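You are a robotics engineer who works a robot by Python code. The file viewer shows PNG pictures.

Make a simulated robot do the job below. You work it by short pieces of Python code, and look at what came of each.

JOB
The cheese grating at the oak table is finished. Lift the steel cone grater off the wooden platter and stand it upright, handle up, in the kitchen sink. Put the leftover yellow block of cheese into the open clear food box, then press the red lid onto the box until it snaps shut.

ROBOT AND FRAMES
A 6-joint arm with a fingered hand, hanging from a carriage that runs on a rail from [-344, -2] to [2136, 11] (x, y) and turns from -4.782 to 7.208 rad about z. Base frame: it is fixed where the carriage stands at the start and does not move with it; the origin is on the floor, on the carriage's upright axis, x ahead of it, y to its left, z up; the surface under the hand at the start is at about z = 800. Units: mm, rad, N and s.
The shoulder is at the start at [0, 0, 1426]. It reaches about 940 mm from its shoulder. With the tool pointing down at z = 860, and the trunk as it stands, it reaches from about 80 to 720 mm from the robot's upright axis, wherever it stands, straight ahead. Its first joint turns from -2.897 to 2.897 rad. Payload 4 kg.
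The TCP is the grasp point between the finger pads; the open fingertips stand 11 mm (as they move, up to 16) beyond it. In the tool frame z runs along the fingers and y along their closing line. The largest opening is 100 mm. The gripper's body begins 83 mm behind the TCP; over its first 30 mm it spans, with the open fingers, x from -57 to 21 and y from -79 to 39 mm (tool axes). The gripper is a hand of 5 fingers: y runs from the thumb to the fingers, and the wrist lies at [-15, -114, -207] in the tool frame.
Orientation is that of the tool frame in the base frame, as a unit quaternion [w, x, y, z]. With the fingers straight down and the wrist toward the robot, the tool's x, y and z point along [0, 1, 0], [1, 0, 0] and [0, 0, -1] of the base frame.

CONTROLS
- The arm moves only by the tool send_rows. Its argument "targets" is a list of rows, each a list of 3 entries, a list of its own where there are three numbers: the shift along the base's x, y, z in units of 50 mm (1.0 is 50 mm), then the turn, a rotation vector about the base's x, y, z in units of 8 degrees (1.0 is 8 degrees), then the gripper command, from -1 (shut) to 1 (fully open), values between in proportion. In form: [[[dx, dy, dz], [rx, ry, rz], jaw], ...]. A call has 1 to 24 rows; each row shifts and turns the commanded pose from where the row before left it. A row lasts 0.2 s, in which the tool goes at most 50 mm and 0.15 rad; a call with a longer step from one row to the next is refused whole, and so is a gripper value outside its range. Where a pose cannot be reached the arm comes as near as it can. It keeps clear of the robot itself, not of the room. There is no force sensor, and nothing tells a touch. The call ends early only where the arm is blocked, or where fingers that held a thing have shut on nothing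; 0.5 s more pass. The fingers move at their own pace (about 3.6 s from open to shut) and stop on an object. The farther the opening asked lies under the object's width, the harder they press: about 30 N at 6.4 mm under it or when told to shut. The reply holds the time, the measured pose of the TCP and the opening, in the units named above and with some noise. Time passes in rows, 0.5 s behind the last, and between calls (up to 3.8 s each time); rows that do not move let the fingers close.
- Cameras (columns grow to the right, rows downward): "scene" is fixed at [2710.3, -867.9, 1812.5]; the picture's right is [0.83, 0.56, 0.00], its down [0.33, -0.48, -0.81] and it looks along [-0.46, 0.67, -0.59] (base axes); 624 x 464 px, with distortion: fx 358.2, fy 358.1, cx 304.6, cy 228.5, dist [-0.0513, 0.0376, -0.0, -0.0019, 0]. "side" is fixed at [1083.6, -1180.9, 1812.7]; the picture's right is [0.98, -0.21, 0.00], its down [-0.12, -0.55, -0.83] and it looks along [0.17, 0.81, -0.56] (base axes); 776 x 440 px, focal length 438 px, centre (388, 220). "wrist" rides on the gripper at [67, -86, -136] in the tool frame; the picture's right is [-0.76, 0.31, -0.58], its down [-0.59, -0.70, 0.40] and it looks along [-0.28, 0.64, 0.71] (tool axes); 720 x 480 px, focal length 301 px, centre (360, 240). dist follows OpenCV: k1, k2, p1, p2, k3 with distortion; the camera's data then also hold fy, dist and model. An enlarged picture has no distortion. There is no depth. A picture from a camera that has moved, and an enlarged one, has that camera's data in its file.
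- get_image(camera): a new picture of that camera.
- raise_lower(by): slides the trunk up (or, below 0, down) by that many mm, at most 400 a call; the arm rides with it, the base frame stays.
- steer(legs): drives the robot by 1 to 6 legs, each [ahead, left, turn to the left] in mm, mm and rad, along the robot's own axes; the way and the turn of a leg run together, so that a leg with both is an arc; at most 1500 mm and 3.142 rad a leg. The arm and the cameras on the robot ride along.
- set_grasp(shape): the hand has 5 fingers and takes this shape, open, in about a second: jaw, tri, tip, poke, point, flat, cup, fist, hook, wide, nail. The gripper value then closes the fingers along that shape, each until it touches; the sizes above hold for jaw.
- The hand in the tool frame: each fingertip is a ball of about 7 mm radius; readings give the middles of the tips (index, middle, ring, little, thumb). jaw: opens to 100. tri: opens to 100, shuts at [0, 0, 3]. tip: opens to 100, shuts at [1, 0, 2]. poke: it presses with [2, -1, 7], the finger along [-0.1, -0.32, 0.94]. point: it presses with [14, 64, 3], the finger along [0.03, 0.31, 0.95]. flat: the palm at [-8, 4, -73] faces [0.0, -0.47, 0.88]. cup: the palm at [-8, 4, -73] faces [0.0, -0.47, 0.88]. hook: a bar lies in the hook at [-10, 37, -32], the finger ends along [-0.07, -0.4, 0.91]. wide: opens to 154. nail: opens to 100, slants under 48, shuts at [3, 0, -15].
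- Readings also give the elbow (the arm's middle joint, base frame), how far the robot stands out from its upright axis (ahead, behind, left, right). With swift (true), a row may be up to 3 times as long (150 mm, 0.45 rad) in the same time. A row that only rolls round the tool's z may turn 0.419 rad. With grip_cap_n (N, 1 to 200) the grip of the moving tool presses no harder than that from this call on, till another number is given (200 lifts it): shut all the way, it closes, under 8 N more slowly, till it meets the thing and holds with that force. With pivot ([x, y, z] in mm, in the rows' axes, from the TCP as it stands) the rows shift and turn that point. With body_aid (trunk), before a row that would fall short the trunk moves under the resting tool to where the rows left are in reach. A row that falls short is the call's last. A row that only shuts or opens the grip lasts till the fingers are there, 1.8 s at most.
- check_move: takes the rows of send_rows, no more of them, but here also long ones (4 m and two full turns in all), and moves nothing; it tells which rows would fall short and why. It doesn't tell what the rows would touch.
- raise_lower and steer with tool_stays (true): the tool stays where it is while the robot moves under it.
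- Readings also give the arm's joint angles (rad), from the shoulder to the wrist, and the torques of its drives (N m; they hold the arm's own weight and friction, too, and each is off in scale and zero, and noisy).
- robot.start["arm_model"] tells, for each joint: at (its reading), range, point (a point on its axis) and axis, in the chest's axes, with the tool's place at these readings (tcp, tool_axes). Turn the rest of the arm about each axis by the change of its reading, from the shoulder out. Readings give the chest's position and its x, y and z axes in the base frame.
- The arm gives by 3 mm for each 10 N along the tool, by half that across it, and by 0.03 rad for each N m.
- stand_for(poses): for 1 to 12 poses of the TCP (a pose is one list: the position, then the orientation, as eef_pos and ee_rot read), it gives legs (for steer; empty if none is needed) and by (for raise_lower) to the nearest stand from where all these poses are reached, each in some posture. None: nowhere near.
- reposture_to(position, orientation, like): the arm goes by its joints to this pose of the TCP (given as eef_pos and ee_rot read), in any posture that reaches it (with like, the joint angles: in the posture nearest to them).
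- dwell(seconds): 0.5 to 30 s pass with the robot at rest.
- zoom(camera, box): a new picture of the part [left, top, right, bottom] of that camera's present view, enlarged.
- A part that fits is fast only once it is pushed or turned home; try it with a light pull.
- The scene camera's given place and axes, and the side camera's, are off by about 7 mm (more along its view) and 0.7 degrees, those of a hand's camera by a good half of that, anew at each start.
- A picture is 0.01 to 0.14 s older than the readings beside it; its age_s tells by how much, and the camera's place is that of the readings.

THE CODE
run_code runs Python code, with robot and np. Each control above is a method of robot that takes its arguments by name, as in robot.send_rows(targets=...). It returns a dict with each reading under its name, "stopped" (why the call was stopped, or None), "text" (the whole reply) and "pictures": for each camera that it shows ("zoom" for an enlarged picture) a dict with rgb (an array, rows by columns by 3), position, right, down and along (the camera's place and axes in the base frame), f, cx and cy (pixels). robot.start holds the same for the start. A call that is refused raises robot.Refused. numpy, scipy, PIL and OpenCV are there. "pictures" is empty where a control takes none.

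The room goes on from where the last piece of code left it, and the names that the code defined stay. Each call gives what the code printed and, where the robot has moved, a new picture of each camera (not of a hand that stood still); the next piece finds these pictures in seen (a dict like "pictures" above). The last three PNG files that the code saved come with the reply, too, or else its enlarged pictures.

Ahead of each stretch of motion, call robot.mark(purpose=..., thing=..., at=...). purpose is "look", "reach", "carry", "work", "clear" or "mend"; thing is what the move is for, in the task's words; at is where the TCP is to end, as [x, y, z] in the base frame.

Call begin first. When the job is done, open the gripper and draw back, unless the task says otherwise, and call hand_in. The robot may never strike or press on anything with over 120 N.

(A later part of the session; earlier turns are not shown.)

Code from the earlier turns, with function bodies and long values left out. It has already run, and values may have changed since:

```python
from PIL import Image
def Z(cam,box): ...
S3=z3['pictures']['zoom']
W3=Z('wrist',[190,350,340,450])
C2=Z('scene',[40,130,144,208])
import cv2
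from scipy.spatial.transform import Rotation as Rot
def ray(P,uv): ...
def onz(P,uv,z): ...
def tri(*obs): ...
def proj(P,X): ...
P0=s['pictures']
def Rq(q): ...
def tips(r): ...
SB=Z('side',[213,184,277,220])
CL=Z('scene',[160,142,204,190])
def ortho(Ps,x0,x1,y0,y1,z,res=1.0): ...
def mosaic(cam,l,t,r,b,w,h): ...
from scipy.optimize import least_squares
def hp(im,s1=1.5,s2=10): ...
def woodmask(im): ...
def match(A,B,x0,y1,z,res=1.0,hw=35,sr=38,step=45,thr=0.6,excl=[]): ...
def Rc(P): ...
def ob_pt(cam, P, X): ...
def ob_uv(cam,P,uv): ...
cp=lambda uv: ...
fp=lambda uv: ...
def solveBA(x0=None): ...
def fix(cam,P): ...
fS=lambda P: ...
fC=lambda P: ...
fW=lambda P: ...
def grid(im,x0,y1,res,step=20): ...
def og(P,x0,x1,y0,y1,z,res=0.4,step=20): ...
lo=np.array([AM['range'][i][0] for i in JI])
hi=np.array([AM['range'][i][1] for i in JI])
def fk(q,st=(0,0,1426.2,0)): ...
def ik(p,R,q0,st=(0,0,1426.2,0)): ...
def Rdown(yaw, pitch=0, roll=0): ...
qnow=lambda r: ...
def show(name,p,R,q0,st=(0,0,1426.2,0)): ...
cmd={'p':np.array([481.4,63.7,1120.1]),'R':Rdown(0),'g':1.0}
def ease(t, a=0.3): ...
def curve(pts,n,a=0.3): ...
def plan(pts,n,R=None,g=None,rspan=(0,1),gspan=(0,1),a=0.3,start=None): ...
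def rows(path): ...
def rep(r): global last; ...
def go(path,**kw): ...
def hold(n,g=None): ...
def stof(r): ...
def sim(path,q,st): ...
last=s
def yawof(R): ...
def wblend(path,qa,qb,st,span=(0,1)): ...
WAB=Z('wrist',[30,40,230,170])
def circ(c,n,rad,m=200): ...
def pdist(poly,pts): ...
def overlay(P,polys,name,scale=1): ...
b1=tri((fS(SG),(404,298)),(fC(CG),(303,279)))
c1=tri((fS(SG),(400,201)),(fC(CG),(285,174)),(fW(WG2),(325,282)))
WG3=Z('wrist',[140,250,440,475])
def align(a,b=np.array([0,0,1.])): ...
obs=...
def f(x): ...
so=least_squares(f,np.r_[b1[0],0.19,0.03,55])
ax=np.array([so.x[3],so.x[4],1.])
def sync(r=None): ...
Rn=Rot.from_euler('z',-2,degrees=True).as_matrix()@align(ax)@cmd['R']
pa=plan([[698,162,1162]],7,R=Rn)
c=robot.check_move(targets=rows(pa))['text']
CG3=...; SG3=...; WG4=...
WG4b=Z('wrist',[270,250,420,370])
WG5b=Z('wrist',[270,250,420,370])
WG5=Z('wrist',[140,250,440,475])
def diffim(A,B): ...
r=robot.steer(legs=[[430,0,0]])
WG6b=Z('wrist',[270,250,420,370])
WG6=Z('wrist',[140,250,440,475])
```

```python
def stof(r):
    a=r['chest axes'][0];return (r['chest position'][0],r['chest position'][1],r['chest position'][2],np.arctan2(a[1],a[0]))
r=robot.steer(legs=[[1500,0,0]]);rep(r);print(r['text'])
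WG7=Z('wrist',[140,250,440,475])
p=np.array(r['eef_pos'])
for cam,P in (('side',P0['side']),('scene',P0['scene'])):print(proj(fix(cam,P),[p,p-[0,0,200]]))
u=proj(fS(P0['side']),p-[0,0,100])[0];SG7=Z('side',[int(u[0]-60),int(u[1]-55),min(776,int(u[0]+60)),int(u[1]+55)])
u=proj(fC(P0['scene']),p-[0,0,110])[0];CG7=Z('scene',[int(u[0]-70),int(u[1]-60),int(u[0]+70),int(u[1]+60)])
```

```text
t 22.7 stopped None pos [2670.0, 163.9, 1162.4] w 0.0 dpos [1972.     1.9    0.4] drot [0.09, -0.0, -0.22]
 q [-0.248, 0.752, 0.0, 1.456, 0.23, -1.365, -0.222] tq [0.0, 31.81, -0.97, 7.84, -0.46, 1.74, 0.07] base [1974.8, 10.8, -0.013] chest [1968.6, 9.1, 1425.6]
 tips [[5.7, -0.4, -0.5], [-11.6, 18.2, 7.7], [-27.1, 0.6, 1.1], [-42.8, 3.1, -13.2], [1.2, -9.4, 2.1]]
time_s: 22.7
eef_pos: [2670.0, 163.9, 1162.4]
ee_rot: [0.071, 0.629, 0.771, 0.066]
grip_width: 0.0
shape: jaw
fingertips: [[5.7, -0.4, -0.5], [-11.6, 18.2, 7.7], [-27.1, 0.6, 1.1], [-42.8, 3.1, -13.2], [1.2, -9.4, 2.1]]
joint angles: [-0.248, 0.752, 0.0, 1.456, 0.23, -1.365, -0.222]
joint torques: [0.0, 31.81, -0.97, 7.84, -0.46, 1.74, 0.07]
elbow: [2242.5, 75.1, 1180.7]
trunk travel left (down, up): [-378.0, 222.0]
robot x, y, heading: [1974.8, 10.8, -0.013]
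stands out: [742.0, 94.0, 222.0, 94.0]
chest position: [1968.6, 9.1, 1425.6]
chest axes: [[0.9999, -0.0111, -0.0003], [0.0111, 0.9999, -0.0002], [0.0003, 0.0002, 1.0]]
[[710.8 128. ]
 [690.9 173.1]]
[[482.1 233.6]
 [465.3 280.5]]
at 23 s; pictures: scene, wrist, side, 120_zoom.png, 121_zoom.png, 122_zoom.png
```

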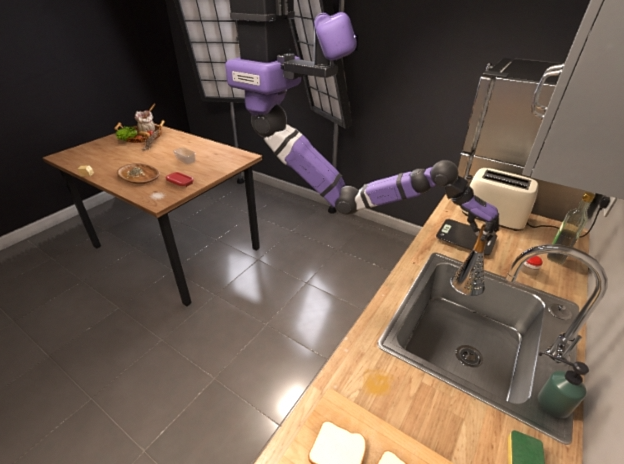

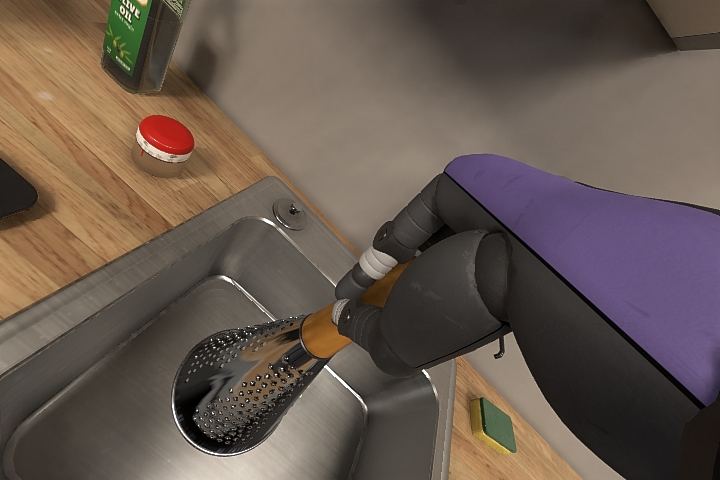

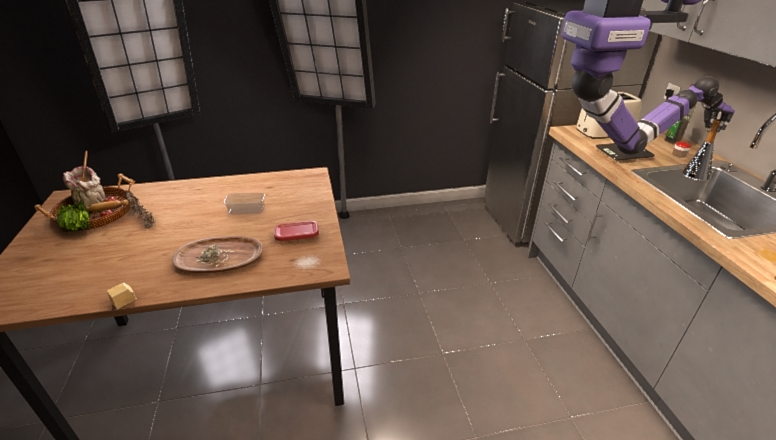

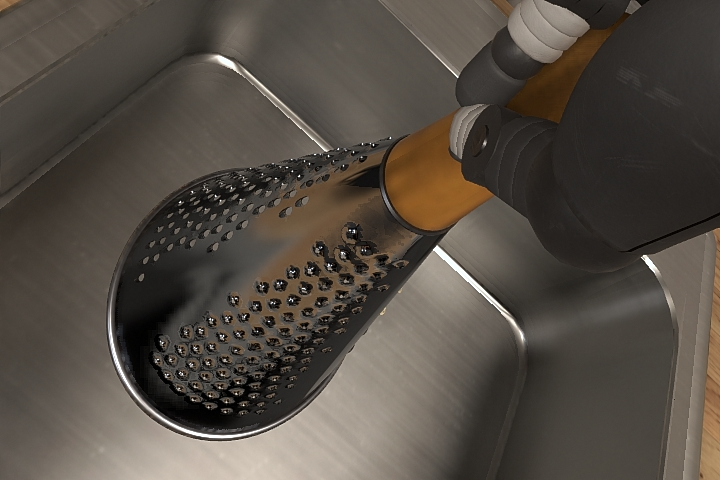

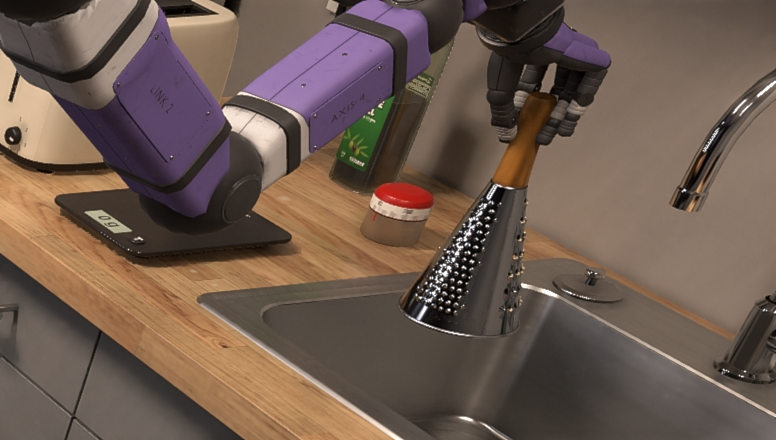

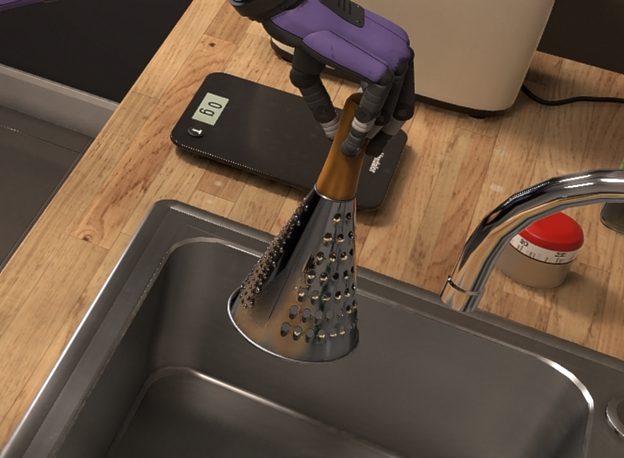

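```python
c2=tri((fS(SG7),(509,184)),(fC(CG7),(335,189)),(fW(WG7),(425,184)));print(c2)
print(tri((fS(SG7),(509,184)),(fC(CG7),(335,189))))
obs=[(fS(SG7),[(401,303),(412,318),(445,331),(485,336),(512,331),(521,321)]),
     (fC(CG7),[(229,308),(236,327),(262,348),(300,361),(335,359),(353,347),(358,332),(234,294)]),
     (fW(WG7),[(110,320),(117,270),(145,220),(185,186),(222,171),(119,370),(152,413),(210,437),(265,427),(310,397)])]
def f(x):
    n=np.array([x[3],x[4],1.]);n/=np.linalg.norm(n);r_=[]
    for P,pts in obs:r_+=list(pdist(proj(P,circ(x[:3],n,54.1)),pts))
    r_+=list((c2[0]-x[:3]-145.2*n)*1.5)
    return r_
so=least_squares(f,np.r_[2674,154,962,0,0]);print(so.x,np.degrees(so.x[3:5]),np.abs(so.fun).max());gx=so.x
WS7=Z('wrist',[0,150,495,480]);CS7=Z('scene',[380,240,560,410])
br=lambda im,k=1.7:np.clip(im*k,0,255).astype(np.uint8)
Image.fromarray(np.hstack([br(og(P,2520,2960,-200,320,740,0.65,40)) for P in (fW(WS7),fC(CS7))])).save('a.png')
```

```text
(array([2677.1,  152.9, 1107.6]), [1.7, 1.2, 1.1])
(array([2676.8,  151.1, 1108.8]), [1.1, 1.1])
[2681.   150.9  963.5   -0.     0. ] [-1.6  0.8] 5.510646107516233
at 23 s; pictures: a.png
```

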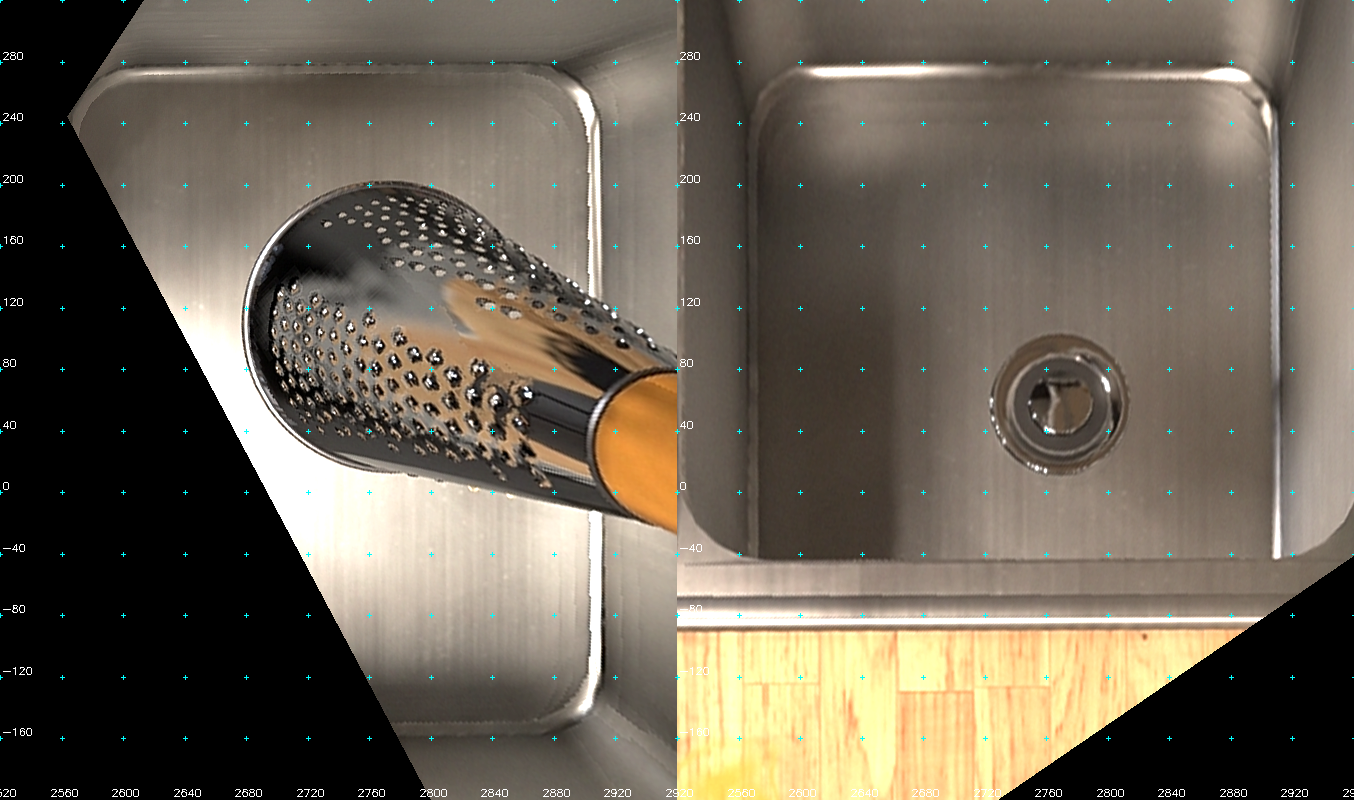

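```python
sync()
Rn=align(np.array([gx[3],gx[4],1]))@cmd['R']
pa=plan([[2668,168,950]],11,R=Rn,rspan=(0,0.7),a=0.25)
pa=pa[:-1]+[(np.array([2668,168,z]),Rn,-1) for z in (947,943,940.5)]
sim(pa[-3:],qnow(last),stof(last))
c=robot.check_move(targets=rows(pa))['text'];print(c)
if c.startswith('every'):
    robot.mark(purpose='carry',thing='steel cone grater',at=[2668,168,940])
    r=go(pa)
    WG8=Z('wrist',[140,250,440,475]);CG8=Z('scene',[400,250,520,350]);CG9=Z('scene',[420,295,480,340])
```

```text
0 [2668  168  947] [-0.22, 0.6, 1.06, 0.02, -0.85, -0.01] err 0.0 elbow [2203.5   58.6 1140. ] w [2450.1  110.7 1125.1]
1 [2668  168  943] [-0.22, 0.6, 1.05, 0.02, -0.83, -0.01] err 0.0 elbow [2203.6   58.7 1140.1] w [2450.   110.6 1122.1]
2 [2668.   168.   940.5] [-0.22, 0.6, 1.04, 0.02, -0.83, -0.01] err 0.0 elbow [2203.7   58.7 1140.2] w [2450.   110.6 1120.2]
every row is in reach
fingertips at the last pose, as now bent (base frame): [[2667.0, 175.0, 941.0], [2689.0, 161.0, 936.0], [2675.0, 142.0, 940.0], [2677.0, 127.0, 954.0], [2660.0, 168.0, 937.0]]
t 25.5 stopped None pos [2669.1, 169.2, 941.2] w 0.0 dpos [1.1 1.2 0.7] drot [0.14, -0.12, -0.01]
 q [-0.22, 0.599, 0.0, 1.044, 0.017, -0.827, -0.012] tq [0.36, 28.58, -0.79, 7.78, -0.22, 1.26, 0.08] base [1974.9, 10.9, -0.013] chest [1969.1, 9.4, 1425.7]
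 tips [[5.7, -0.4, -0.5], [-11.6, 18.2, 7.7], [-27.1, 0.6, 1.1], [-42.8, 3.1, -13.2], [1.2, -9.4, 2.1]]
at 26 s; pictures: scene, wrist, side, 128_zoom.png, 129_zoom.png, 130_zoom.png
```

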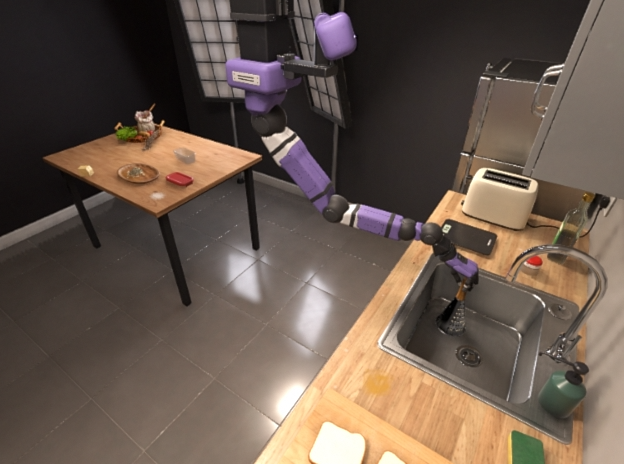

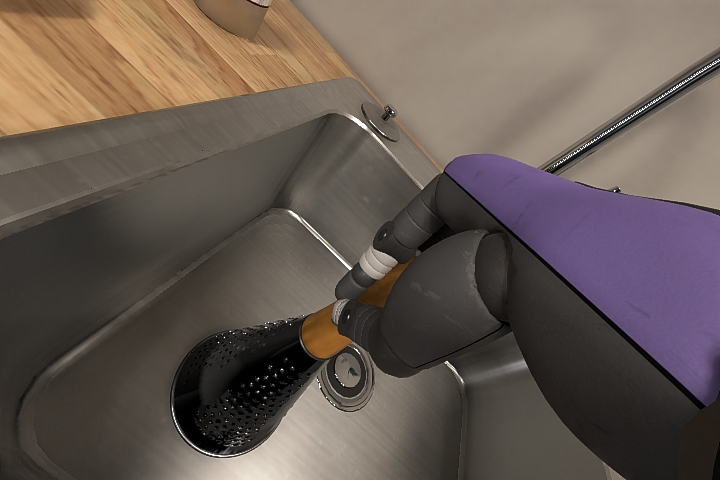

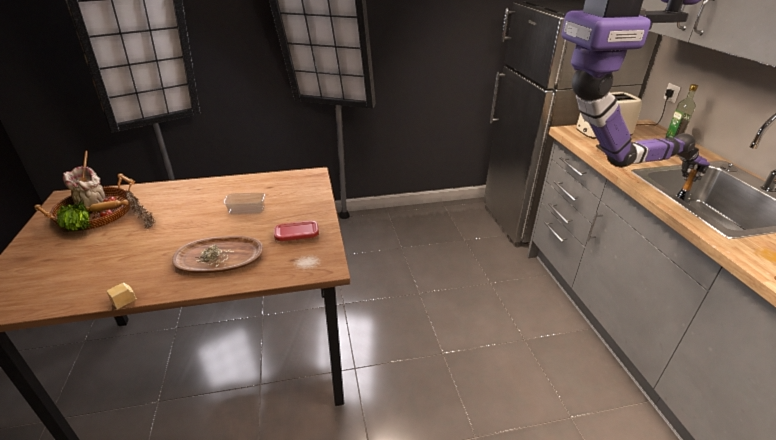

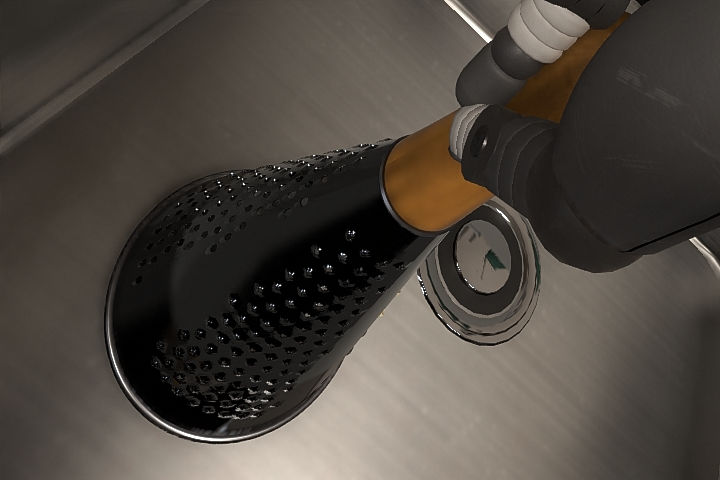

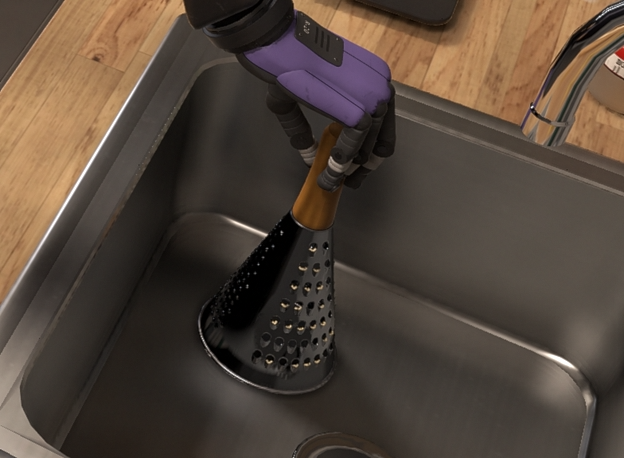

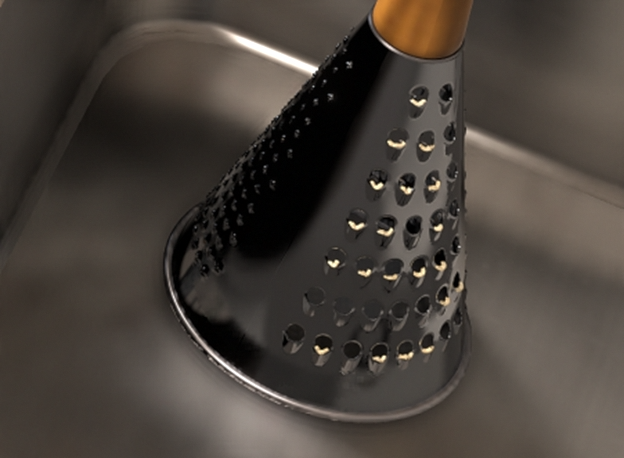

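```python
robot.mark(purpose='clear',thing='steel cone grater',at=[2655,160,1060])
r=go(hold(1,g=0.2))
CG9=Z('scene',[400,250,520,350])
def zoomat(cam,X,hw,hh):
    P=fix(cam,P0[cam]) if cam!='wrist' else fW(robot.get_image(camera='wrist')['pictures']['wrist'])
    u=proj(P,X)[0];H,W=P['rgb'].shape[:2]
    return fix(cam,Z(cam,[max(0,int(u[0]-hw)),max(0,int(u[1]-hh)),min(W,int(u[0]+hw)),min(H,int(u[1]+hh))]))
CF=zoomat('scene',cmd['p']+[0,0,30],32,24);WF2=fW(Z('wrist',[260,170,500,430]));rF=r
```

```text
t 27.2 stopped None pos [2668.4, 168.6, 940.7] w 60.4 dpos [0.4 0.6 0.2] drot [-0.01, -0.14, -0.1]
 q [-0.22, 0.599, 0.0, 1.042, 0.017, -0.826, -0.012] tq [-0.35, 28.52, -0.56, 8.05, 0.01, 1.42, 0.06] base [1974.9, 10.9, -0.013] chest [1969.0, 9.4, 1425.6]
 tips [[6.4, 37.4, 3.8], [-11.1, 37.2, 3.7], [-27.8, 38.3, -0.3], [-42.7, 39.0, -13.9], [-0.7, -37.4, 3.1]]
at 27 s; pictures: scene, wrist, side, 133_zoom.png, 134_zoom.png, 135_zoom.png
```

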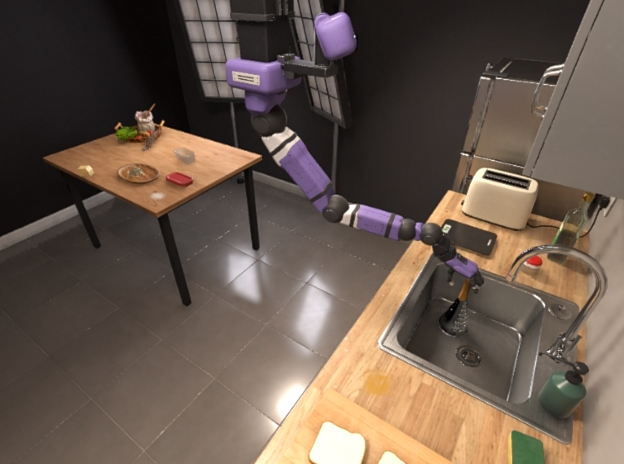

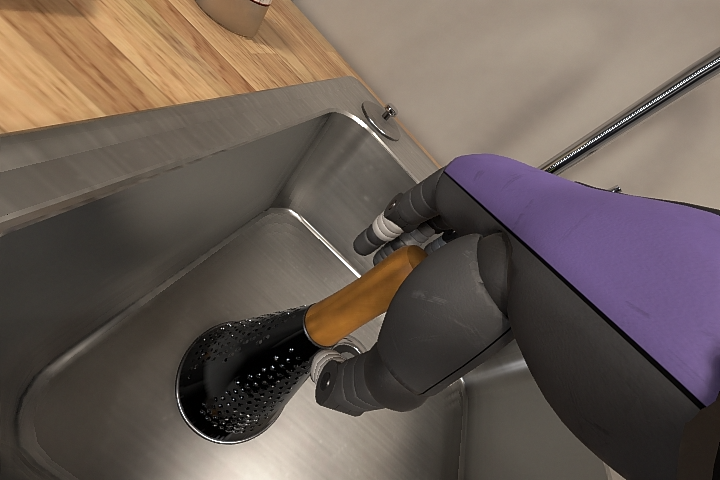

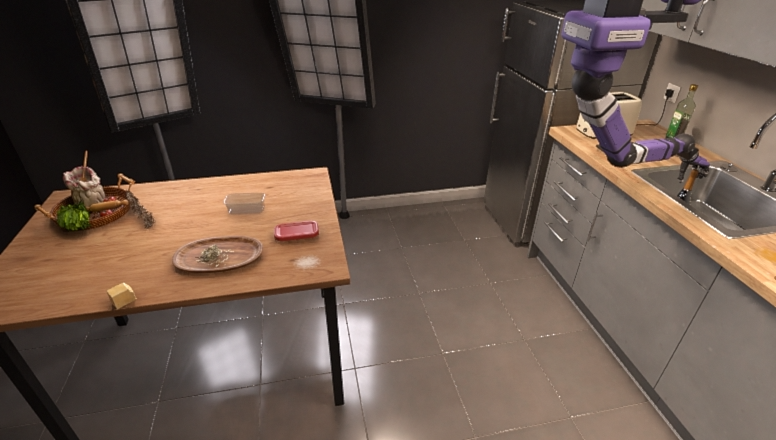

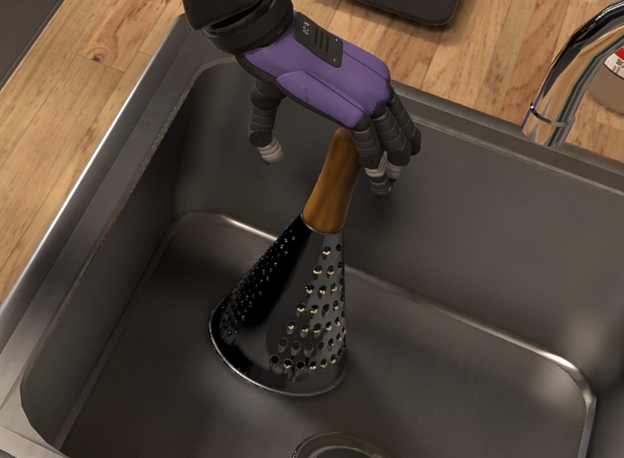

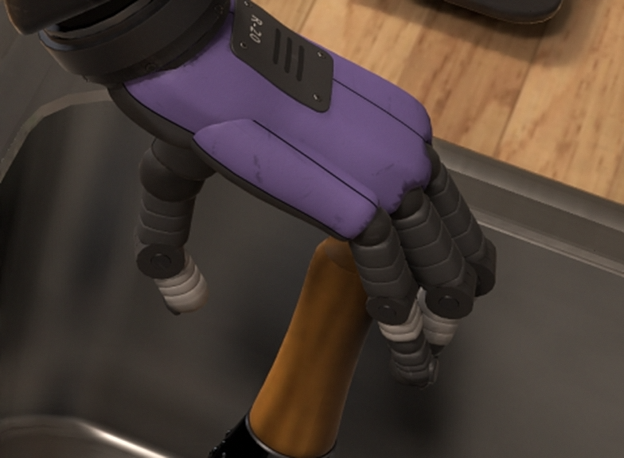

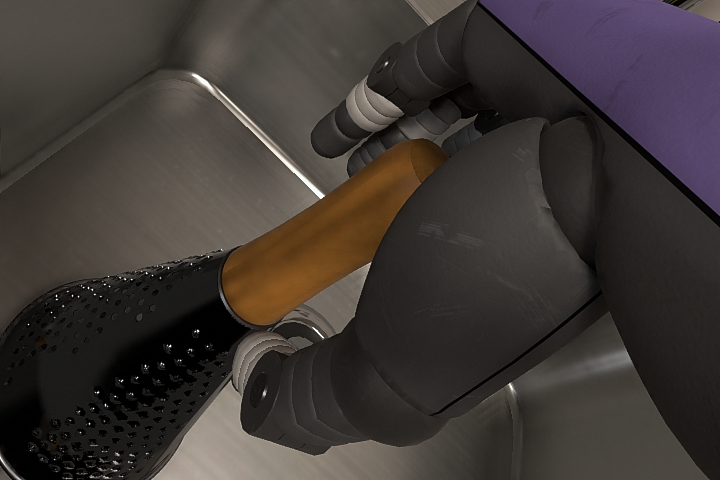

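```python
top=tri((CF,(343,250)),(WF2,(432,162)));col=tri((CF,(292,430)),(WF2,(255,287)));print(top,col)
Rt=Rq(rF['ee_rot']);pt=np.array(rF['eef_pos'])
print('tips horiz dist to axis',np.linalg.norm((tips(rF)-top[0])[:,:2],axis=1))
def tool_plane(P,uv,x,r):
    R=Rq(r['ee_rot']);p=np.array(r['eef_pos']);o,d=ray(P,uv);o=R.T@(o-p);d=R.T@d;return o+d*(x-o[0])/d[0]
print('thumb joint',tool_plane(CF,(160,263),-9,rF),tool_plane(WF2,(259,390),8,rF),tool_plane(WF2,(259,390),10,rF))
print('thumb mcp',tool_plane(CF,(172,172),0,rF))
print('thumb tip',tool_plane(CF,(188,298),0,rF))
print('ring pip',tool_plane(CF,(451,303),-36,rF),'little pip',tool_plane(CF,(388,312),-52,rF),'index pip',tool_plane(WF2,(384,64),16,rF))
def best(p,R,st):
    out=None
    az=np.arctan2(p[1]-180*R[1,1]-st[1],p[0]-180*R[0,1]-st[0])-st[3];az=(az+np.pi)%(2*np.pi)-np.pi
    for q5 in (-0.8,0.8):
        q,e=ik(np.array(p,float),R,np.array([-az,0.2,1.3,q5,-0.9,0]),st)
        if e<0.5:
            m=min(np.minimum(q-lo,hi-q).min(),1.5+q[4])
            if out is None or m>out[0]:out=(m,q)
    return out
for tz in (1426,1526,1600):
  for sx in (750,820,890,960,1030,1100):
    st=(sx,4,tz,np.pi/2);row=[]
    for p,yw in (([463,-4,838],127),([463,-4,940],127),([822,483,842],83),([822,483,940],83),([1026,267,815],90),([1026,267,900],90)):
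        b=best(p,Rdown(yw),st);row.append(None if b is None else (round(b[0],2),round(b[1][3],2),round(b[1][4],2)))
    print(tz,sx,[tuple(map(float,x)) if x else None for x in row])
```

```text
(array([2679.8,  163.8,  976.1]), [3.6, 3.6]) (array([2682.7,  161.3,  884.8]), [0.2, 0.2])
tips horiz dist to axis [30.4 27.4 34.5 44.  46.9]
thumb joint [ -9.  -46.7 -13.9] [  8.  -47.9 -12.9] [ 10.  -49.1 -17. ]
thumb mcp [  0.  -45.3 -49.8]
thumb tip [  0.  -36.6   8.7]
ring pip [-36.   48.1 -36.6] little pip [-52.   28.3 -42.3] index pip [ 16.   43.5 -30.2]
1426 750 [None, None, (0.48, -0.11, -1.02), (0.19, -0.35, -1.31), (0.12, -1.35, -0.93), None]
1426 820 [None, None, (0.48, 0.17, -1.02), (0.2, 0.53, -1.3), (0.17, -1.29, -0.93), None]
1426 890 [None, None, (0.49, 0.45, -1.01), (0.26, 1.07, -1.24), (0.35, -1.12, -0.92), None]
1426 960 [(0.16, 1.31, -0.92), None, (0.51, 0.68, -0.99), (0.18, 1.29, -1.17), (0.57, -0.76, -0.87), (0.13, -1.34, -1.04)]
1426 1030 [(0.37, 1.1, -0.87), None, (0.54, 0.83, -0.96), (0.09, 1.37, -1.1), (0.52, -0.12, -0.82), (0.25, -0.26, -1.06)]
1426 1100 [(0.29, 0.81, -0.69), (0.24, 1.23, -0.93), (0.56, 0.91, -0.92), (0.09, 1.37, -1.05), (0.55, 0.59, -0.85), (0.28, 1.11, -1.05)]
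1526 750 [(0.15, 1.32, -0.9), None, (0.8, -0.07, -0.7), (0.49, -0.11, -1.01), (0.53, -0.94, -0.77), (0.19, -1.27, -0.91)]
1526 820 [(0.29, 1.17, -0.86), None, (0.79, 0.11, -0.71), (0.49, 0.17, -1.01), (0.58, -0.89, -0.76), (0.25, -1.22, -0.91)]
1526 890 [(0.42, 1.05, -0.82), None, (0.79, 0.29, -0.71), (0.49, 0.45, -1.01), (0.71, -0.76, -0.71), (0.42, -1.04, -0.89)]
1526 960 [(0.56, 0.91, -0.75), (0.15, 1.32, -0.92), (0.79, 0.44, -0.71), (0.51, 0.67, -0.99), (0.73, -0.51, -0.62), (0.62, -0.7, -0.84)]
1526 1030 [None, (0.36, 1.11, -0.88), (0.81, 0.56, -0.69), (0.54, 0.82, -0.96), (0.67, -0.08, -0.54), (0.58, -0.11, -0.77)]
1526 1100 [None, (0.32, 0.82, -0.71), (0.77, 0.62, -0.65), (0.57, 0.9, -0.92), (0.7, 0.4, -0.59), (0.6, 0.55, -0.81)]
1600 750 [(0.46, 1.01, -0.78), (0.01, 1.46, -0.93), (0.85, -0.06, -0.42), (0.72, -0.08, -0.78), (0.69, -0.73, -0.54), (0.49, -0.97, -0.79)]
1600 820 [(0.56, 0.9, -0.71), (0.17, 1.3, -0.9), (0.88, 0.09, -0.43), (0.71, 0.12, -0.79), (0.76, -0.71, -0.55), (0.55, -0.92, -0.78)]
1600 890 [(0.67, 0.8, -0.62), (0.31, 1.16, -0.87), (0.84, 0.23, -0.43), (0.71, 0.31, -0.79), (0.85, -0.62, -0.5), (0.68, -0.79, -0.74)]
1600 960 [None, (0.46, 1.01, -0.82), (0.71, 0.35, -0.42), (0.71, 0.48, -0.79), (0.84, -0.43, -0.41), (0.72, -0.53, -0.65)]
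1600 1030 [None, (0.53, 0.83, -0.69), (0.41, 0.43, -0.34), (0.73, 0.61, -0.77), (0.78, -0.07, -0.32), (0.65, -0.08, -0.57)]
1600 1100 [None, None, None, (0.77, 0.67, -0.73), (0.82, 0.34, -0.37), (0.69, 0.41, -0.62)]
at 27 s; pictures: none, as the robot has not moved
```

```python
print('front side: bottom flat end',tri((fS(S3),(344,298)),(fC(C2),(243,272))))
print('front side: bottom grated',tri((fS(S3),(451,245)),(fC(C2),(300,271))))
print('front side: knee',tri((fS(S3),(434,204)),(fC(C2),(291,246))))
print('back side: bottom grated',tri((fW(W3),(217,116)),(fC(C2),(323,252))))
print('back side: knee',tri((fW(W3),(246,109)),(fC(C2),(314,229))))
print('back bottom flat',onz(fW(W3),(230,380),801))
A=Z('side',[100,275,145,315]);B=Z('scene',[70,158,102,182])
Image.fromarray(np.hstack([A['rgb'],B['rgb'][:440]])).save('a.png')
Image.fromarray(WAB['rgb']).resize((1440,960),Image.BICUBIC).save('b.png')
Image.fromarray(np.hstack([og(P,720,930,420,550,860,0.42) for P in (fS(SB),fC(CL),fW(WAB))])).save('c.png')
SCh,CCh=A,B
for tz in (1426,1526,1600):
  for sx in (890,960,1030,1100,1170):
    st=(sx,4,tz,np.pi*0.75);row=[]
    for p,yw in (([468,0,826],217),([468,0,920],217),([822,483,829],173),([822,483,920],173),([1026,267,815],90),([822,483,900],83)):
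        b=best(p,Rdown(yw),st);row.append(None if b is None else (round(b[0],2),round(b[1][3],2),round(b[1][4],2)))
    print(tz,sx,[tuple(map(float,x)) if x else None for x in row])
```

```text
front side: bottom flat end (array([455. , -36.9, 801.7]), [0.2, 0.2])
front side: bottom grated (array([503.3,  -2. , 801.6]), [0.2, 0.2])
front side: knee (array([502.4,  -0.1, 831.1]), [1.0, 1.0])
back side: bottom grated (array([481. ,  35.5, 802. ]), [0.6, 0.6])
back side: knee (array([480.7,  35.4, 829.1]), [0.7, 0.7])
back bottom flat [429.4  -2.8 801. ]
1426 890 [(0.34, -1.13, -0.95), None, (0.06, -1.41, -0.92), None, (0.35, -1.12, -0.92), (0.34, 0.7, -1.16)]
1426 960 [(0.49, -0.98, -0.92), (0.02, -1.45, -1.03), (0.15, -1.32, -0.9), None, (0.57, -0.76, -0.87), (0.38, 0.97, -1.12)]
1426 1030 [(0.64, -0.82, -0.86), (0.27, -1.2, -1.02), (0.27, -1.19, -0.88), None, (0.52, -0.12, -0.82), (0.35, 1.11, -1.06)]
1426 1100 [(0.51, -0.64, -0.69), (0.53, -0.94, -0.95), (0.43, -1.04, -0.84), (0.06, -1.41, -0.95), (0.55, 0.59, -0.85), (0.31, 1.16, -1.02)]
1426 1170 [None, None, (0.6, -0.86, -0.78), (0.26, -1.21, -0.95), (0.44, 1.03, -0.91), (0.33, 1.13, -0.97)]
1526 890 [(0.7, -0.77, -0.74), (0.37, -1.1, -0.94), None, (0.1, -1.36, -0.92), (0.71, -0.76, -0.71), (0.61, 0.36, -0.89)]
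1526 960 [(0.79, -0.67, -0.67), (0.51, -0.96, -0.91), None, (0.19, -1.28, -0.89), (0.73, -0.51, -0.62), (0.62, 0.55, -0.88)]
1526 1030 [(0.28, -0.54, -0.44), (0.66, -0.8, -0.84), None, (0.31, -1.15, -0.86), (0.67, -0.08, -0.54), (0.64, 0.69, -0.86)]
1526 1100 [None, (0.46, -0.62, -0.66), None, (0.46, -1.0, -0.83), (0.7, 0.4, -0.59), (0.67, 0.77, -0.83)]
1526 1170 [None, None, None, (0.6, -0.83, -0.75), (0.77, 0.7, -0.69), (0.7, 0.77, -0.76)]
1600 890 [(0.73, -0.61, -0.49), (0.64, -0.82, -0.79), None, (0.08, -0.9, -0.7), (0.85, -0.62, -0.5), (0.84, 0.27, -0.66)]
1600 960 [None, (0.74, -0.72, -0.73), None, (0.32, -0.91, -0.71), (0.84, -0.43, -0.41), (0.84, 0.42, -0.66)]
1600 1030 [None, (0.57, -0.6, -0.59), None, (0.27, -0.82, -0.63), (0.78, -0.07, -0.32), (0.86, 0.53, -0.64)]
1600 1100 [None, None, None, None, (0.82, 0.34, -0.37), (0.66, 0.58, -0.58)]
1600 1170 [None, None, None, None, (0.89, 0.57, -0.48), None]
at 27 s; pictures: a.png, b.png, c.png
```

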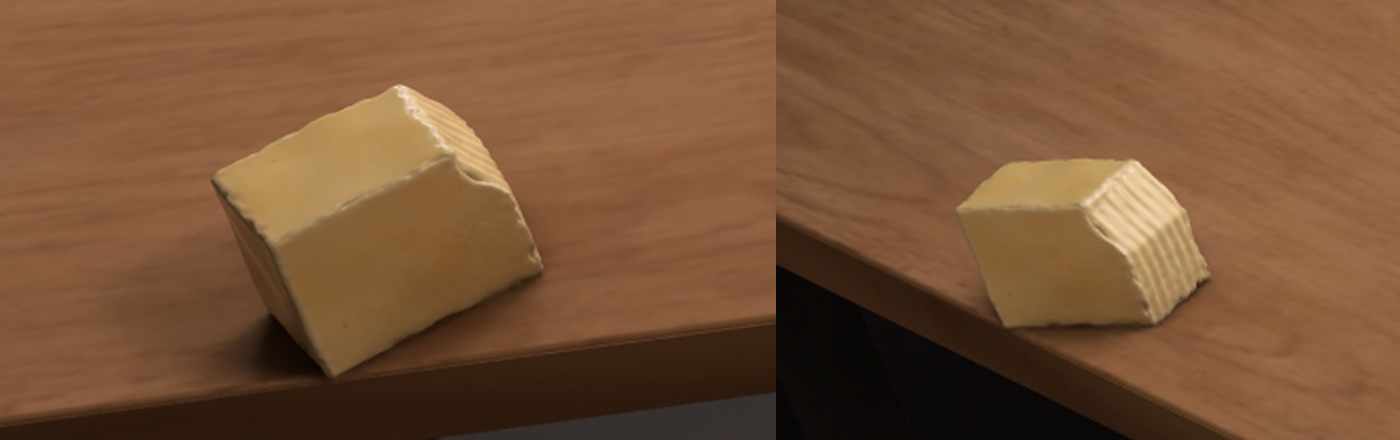

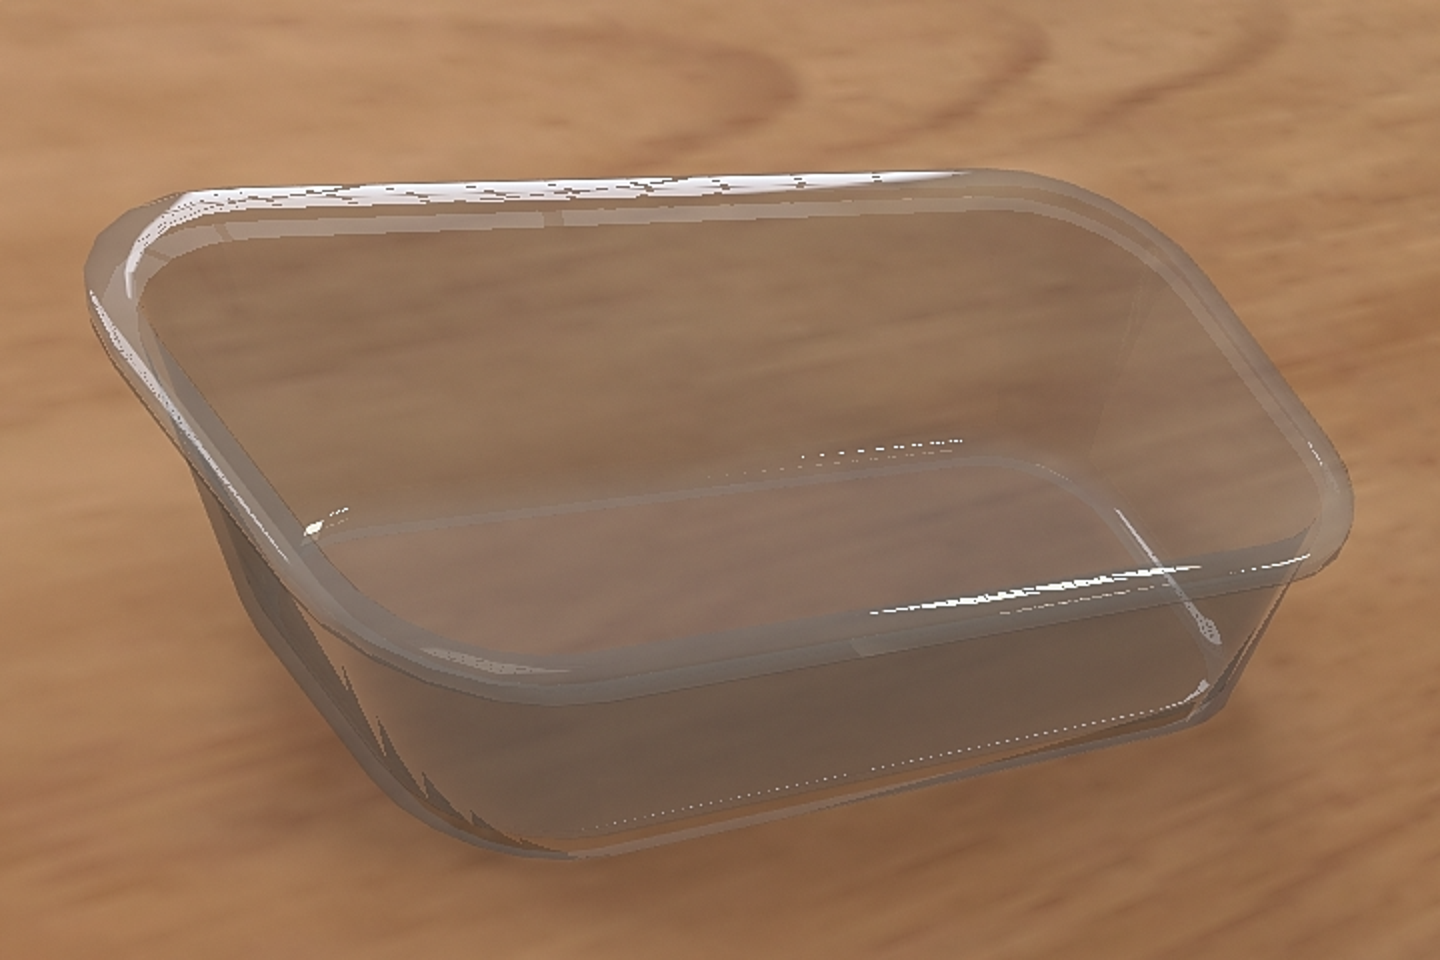

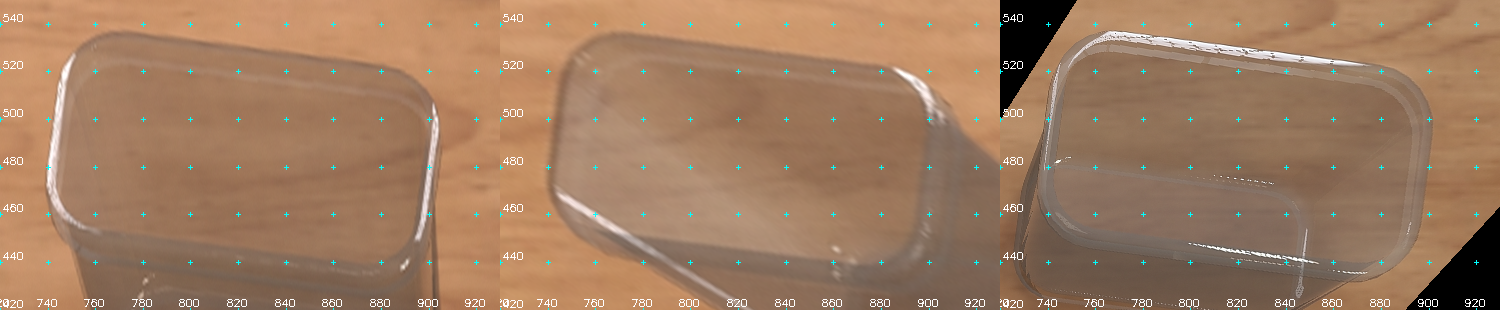

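```python
pa=plan([[2672,169,1040],[2595,150,1045]],9,R=Rdown(11.5),g=0.6,rspan=(0.35,1),gspan=(0.3,1))
c=robot.check_move(targets=rows(pa))['text'];print(c)
for p,R,g in pa:print(p)
if c.startswith('every'):
    robot.mark(purpose='clear',thing='steel cone grater',at=[2595,150,1045])
    r=go(pa)
def qof(R):q=Rot.from_matrix(R).as_quat();return [float(q[3]),float(q[0]),float(q[1]),float(q[2])]
print(robot.stand_for(poses=[[468,0,824]+qof(Rdown(217)),[822,483,827]+qof(Rdown(173)),[822,483,905]+qof(Rdown(173))])['text'])
CG9=Z('scene',[400,250,520,350])
def margin(path,st):
    b=best(path[0][0],path[0][1],st)
    if b is None:return None
    q=b[1];m=9
    for p,R,g in path:
        q,e=ik(p,R,q,st)
        if e>0.5:return None
        m=min(m,np.minimum(q-lo,hi-q).min(),1.5+q[4],q[2]-0.3)
    return round(float(m),2)
c0={'p':np.array([470,-7,823.]),'R':Rdown(216),'g':-1}
pc=plan([[470,-7,900],[600,290,905],[821,481,905],[821,481,826]],16,R=Rdown(173),rspan=(0.1,0.85),start=c0)
c1_={'p':np.array([1026,267,818.]),'R':Rdown(90),'g':-1}
pl=plan([[1026,267,890],[821,486,890],[821,486,850]],10,R=Rdown(83),start=c1_)
for tz in (1426,1450,1475):
    print(tz,[(sx,margin(pc,(sx,5,tz,2.8)),margin(pl,(sx,5,tz,2.8))) for sx in (1020,1050,1080,1110,1140)])
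```

```text
every row is in reach
fingertips at the last pose, as now bent (base frame): [[2630.0, 164.0, 1041.0], [2633.0, 147.0, 1041.0], [2638.0, 131.0, 1045.0], [2642.0, 116.0, 1059.0], [2558.0, 142.0, 1042.0]]
[2668.1  168.   944.8]
[2668.1  168.   957.7]
[2666.   167.5  978.7]
[2659.9  166.  1001.1]
[2648.3  163.1 1020.9]
[2630.8  158.8 1035.4]
[2611.5  154.1 1042.6]
[2599.2  151.  1044.7]
[2595.  150. 1045.]
t 29.5 stopped None pos [2594.9, 151.0, 1046.9] w 80.1 dpos [-0.1  1.   1.9] drot [-0.06, -0.25, -0.05]
 q [-0.215, 0.536, 0.0, 1.546, 0.035, -1.435, -0.031] tq [-0.31, 26.72, -0.52, 7.41, 0.1, 1.07, 0.03] base [1974.9, 10.9, -0.013] chest [1969.1, 9.5, 1425.7]
 tips [[5.8, 46.6, 2.8], [-11.1, 46.6, 4.0], [-27.8, 46.9, -0.1], [-42.6, 47.8, -17.2], [0.1, -47.8, 3.5]]
legs: None
by: None
1426 [(1020, None, 0.38), (1050, 0.0, 0.32), (1080, 0.1, 0.23), (1110, 0.2, 0.13), (1140, None, 0.06)]
1450 [(1020, 0.02, 0.44), (1050, 0.11, 0.45), (1080, 0.21, 0.39), (1110, None, 0.3), (1140, None, 0.23)]
1475 [(1020, 0.14, 0.5), (1050, 0.22, 0.5), (1080, 0.14, 0.5), (1110, None, 0.45), (1140, None, 0.37)]
at 29 s; pictures: scene, wrist, side, 142_zoom.png
```

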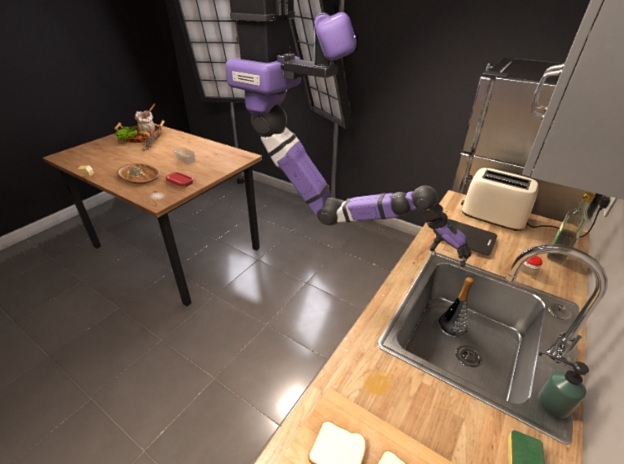

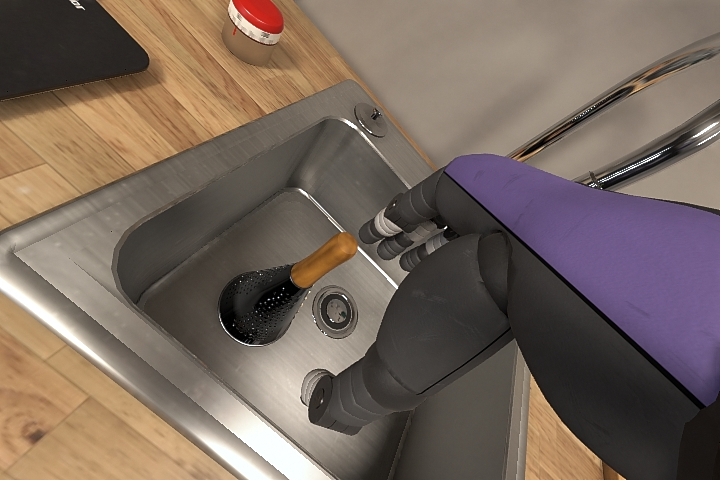

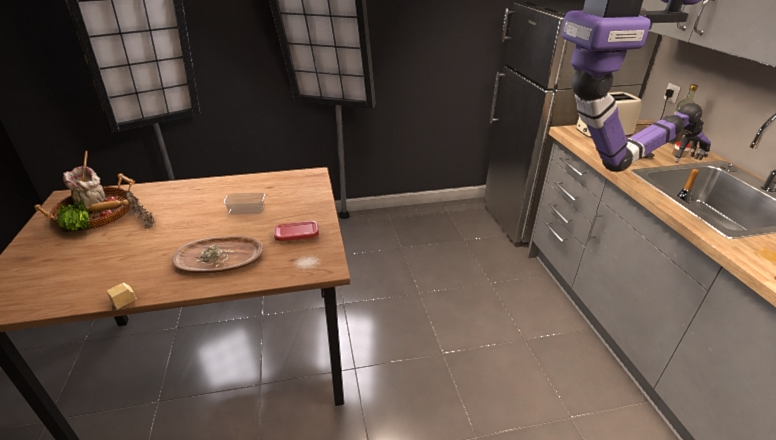

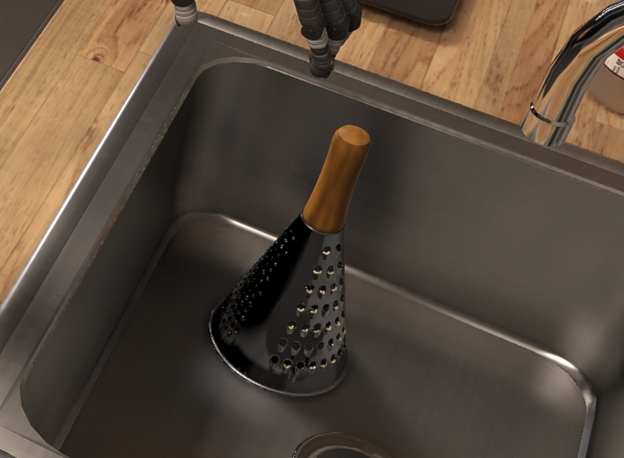

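```python
print(Rdown(0,0,-12)[:,2].round(2).tolist())
for roll,pitch in ((-10,0),(-15,0)):
  c0={'p':np.array([470,-7,823.]),'R':Rdown(216,pitch,roll),'g':-1}
  pc=plan([[470,-7,900],[600,290,905],[821,481,905],[821,481,826]],16,R=Rdown(173,pitch,roll),rspan=(0.1,0.85),start=c0)
  for tz in (1426,1460):
    print(roll,tz,[(sx,margin(pc,(sx,5,tz,2.8))) for sx in (960,990,1020,1050,1080,1110,1140)])
  print(robot.stand_for(poses=[[468,0,824]+qof(Rdown(217,pitch,roll)),[822,483,827]+qof(Rdown(173,pitch,roll)),[822,483,905]+qof(Rdown(173,pitch,roll))])['text'])
print(robot.stand_for(poses=[[468,0,824]+qof(Rdown(217,0,-12))])['text'])
print(robot.stand_for(poses=[[468,0,844]+qof(Rdown(127)),[822,483,850]+qof(Rdown(83))])['text'])
print(robot.stand_for(poses=[[1026,267,815]+qof(Rdown(90))])['text'])
print(robot.stand_for(poses=[[1100,0,900]+qof(Rdown(180))])['text'])
```

```text
[0.0, -0.21, -0.98]
-10 1426 [(960, None), (990, None), (1020, 0.08), (1050, 0.18), (1080, 0.29), (1110, 0.4), (1140, 0.26)]
-10 1460 [(960, 0.06), (990, 0.15), (1020, 0.25), (1050, 0.35), (1080, 0.45), (1110, 0.32), (1140, None)]
legs: [[-915.4, -15.1, 0.0], [0.0, 0.0, 0.262]]
by: 0.0
-15 1426 [(960, 0.0), (990, 0.1), (1020, 0.21), (1050, 0.32), (1080, 0.43), (1110, 0.46), (1140, 0.4)]
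-15 1460 [(960, 0.17), (990, 0.28), (1020, 0.38), (1050, 0.49), (1080, 0.52), (1110, 0.44), (1140, -0.0)]
legs: [[-990.4, -16.3, 0.0], [0.0, 0.0, 0.262]]
by: 0.0
legs: [[-915.4, -15.1, 0.0], [0.0, 0.0, 0.262]]
by: -100.0
legs: [[-1049.7, -17.2, 0.0], [0.0, 0.0, -0.262]]
by: 0.0
legs: [[-587.8, -9.8, 0.0], [0.0, 0.0, 0.262]]
by: 0.0
legs: [[-240.6, -4.3, 0.0], [0.0, 0.0, 0.262]]
by: -100.0
at 29 s; pictures: scene, wrist, side
```

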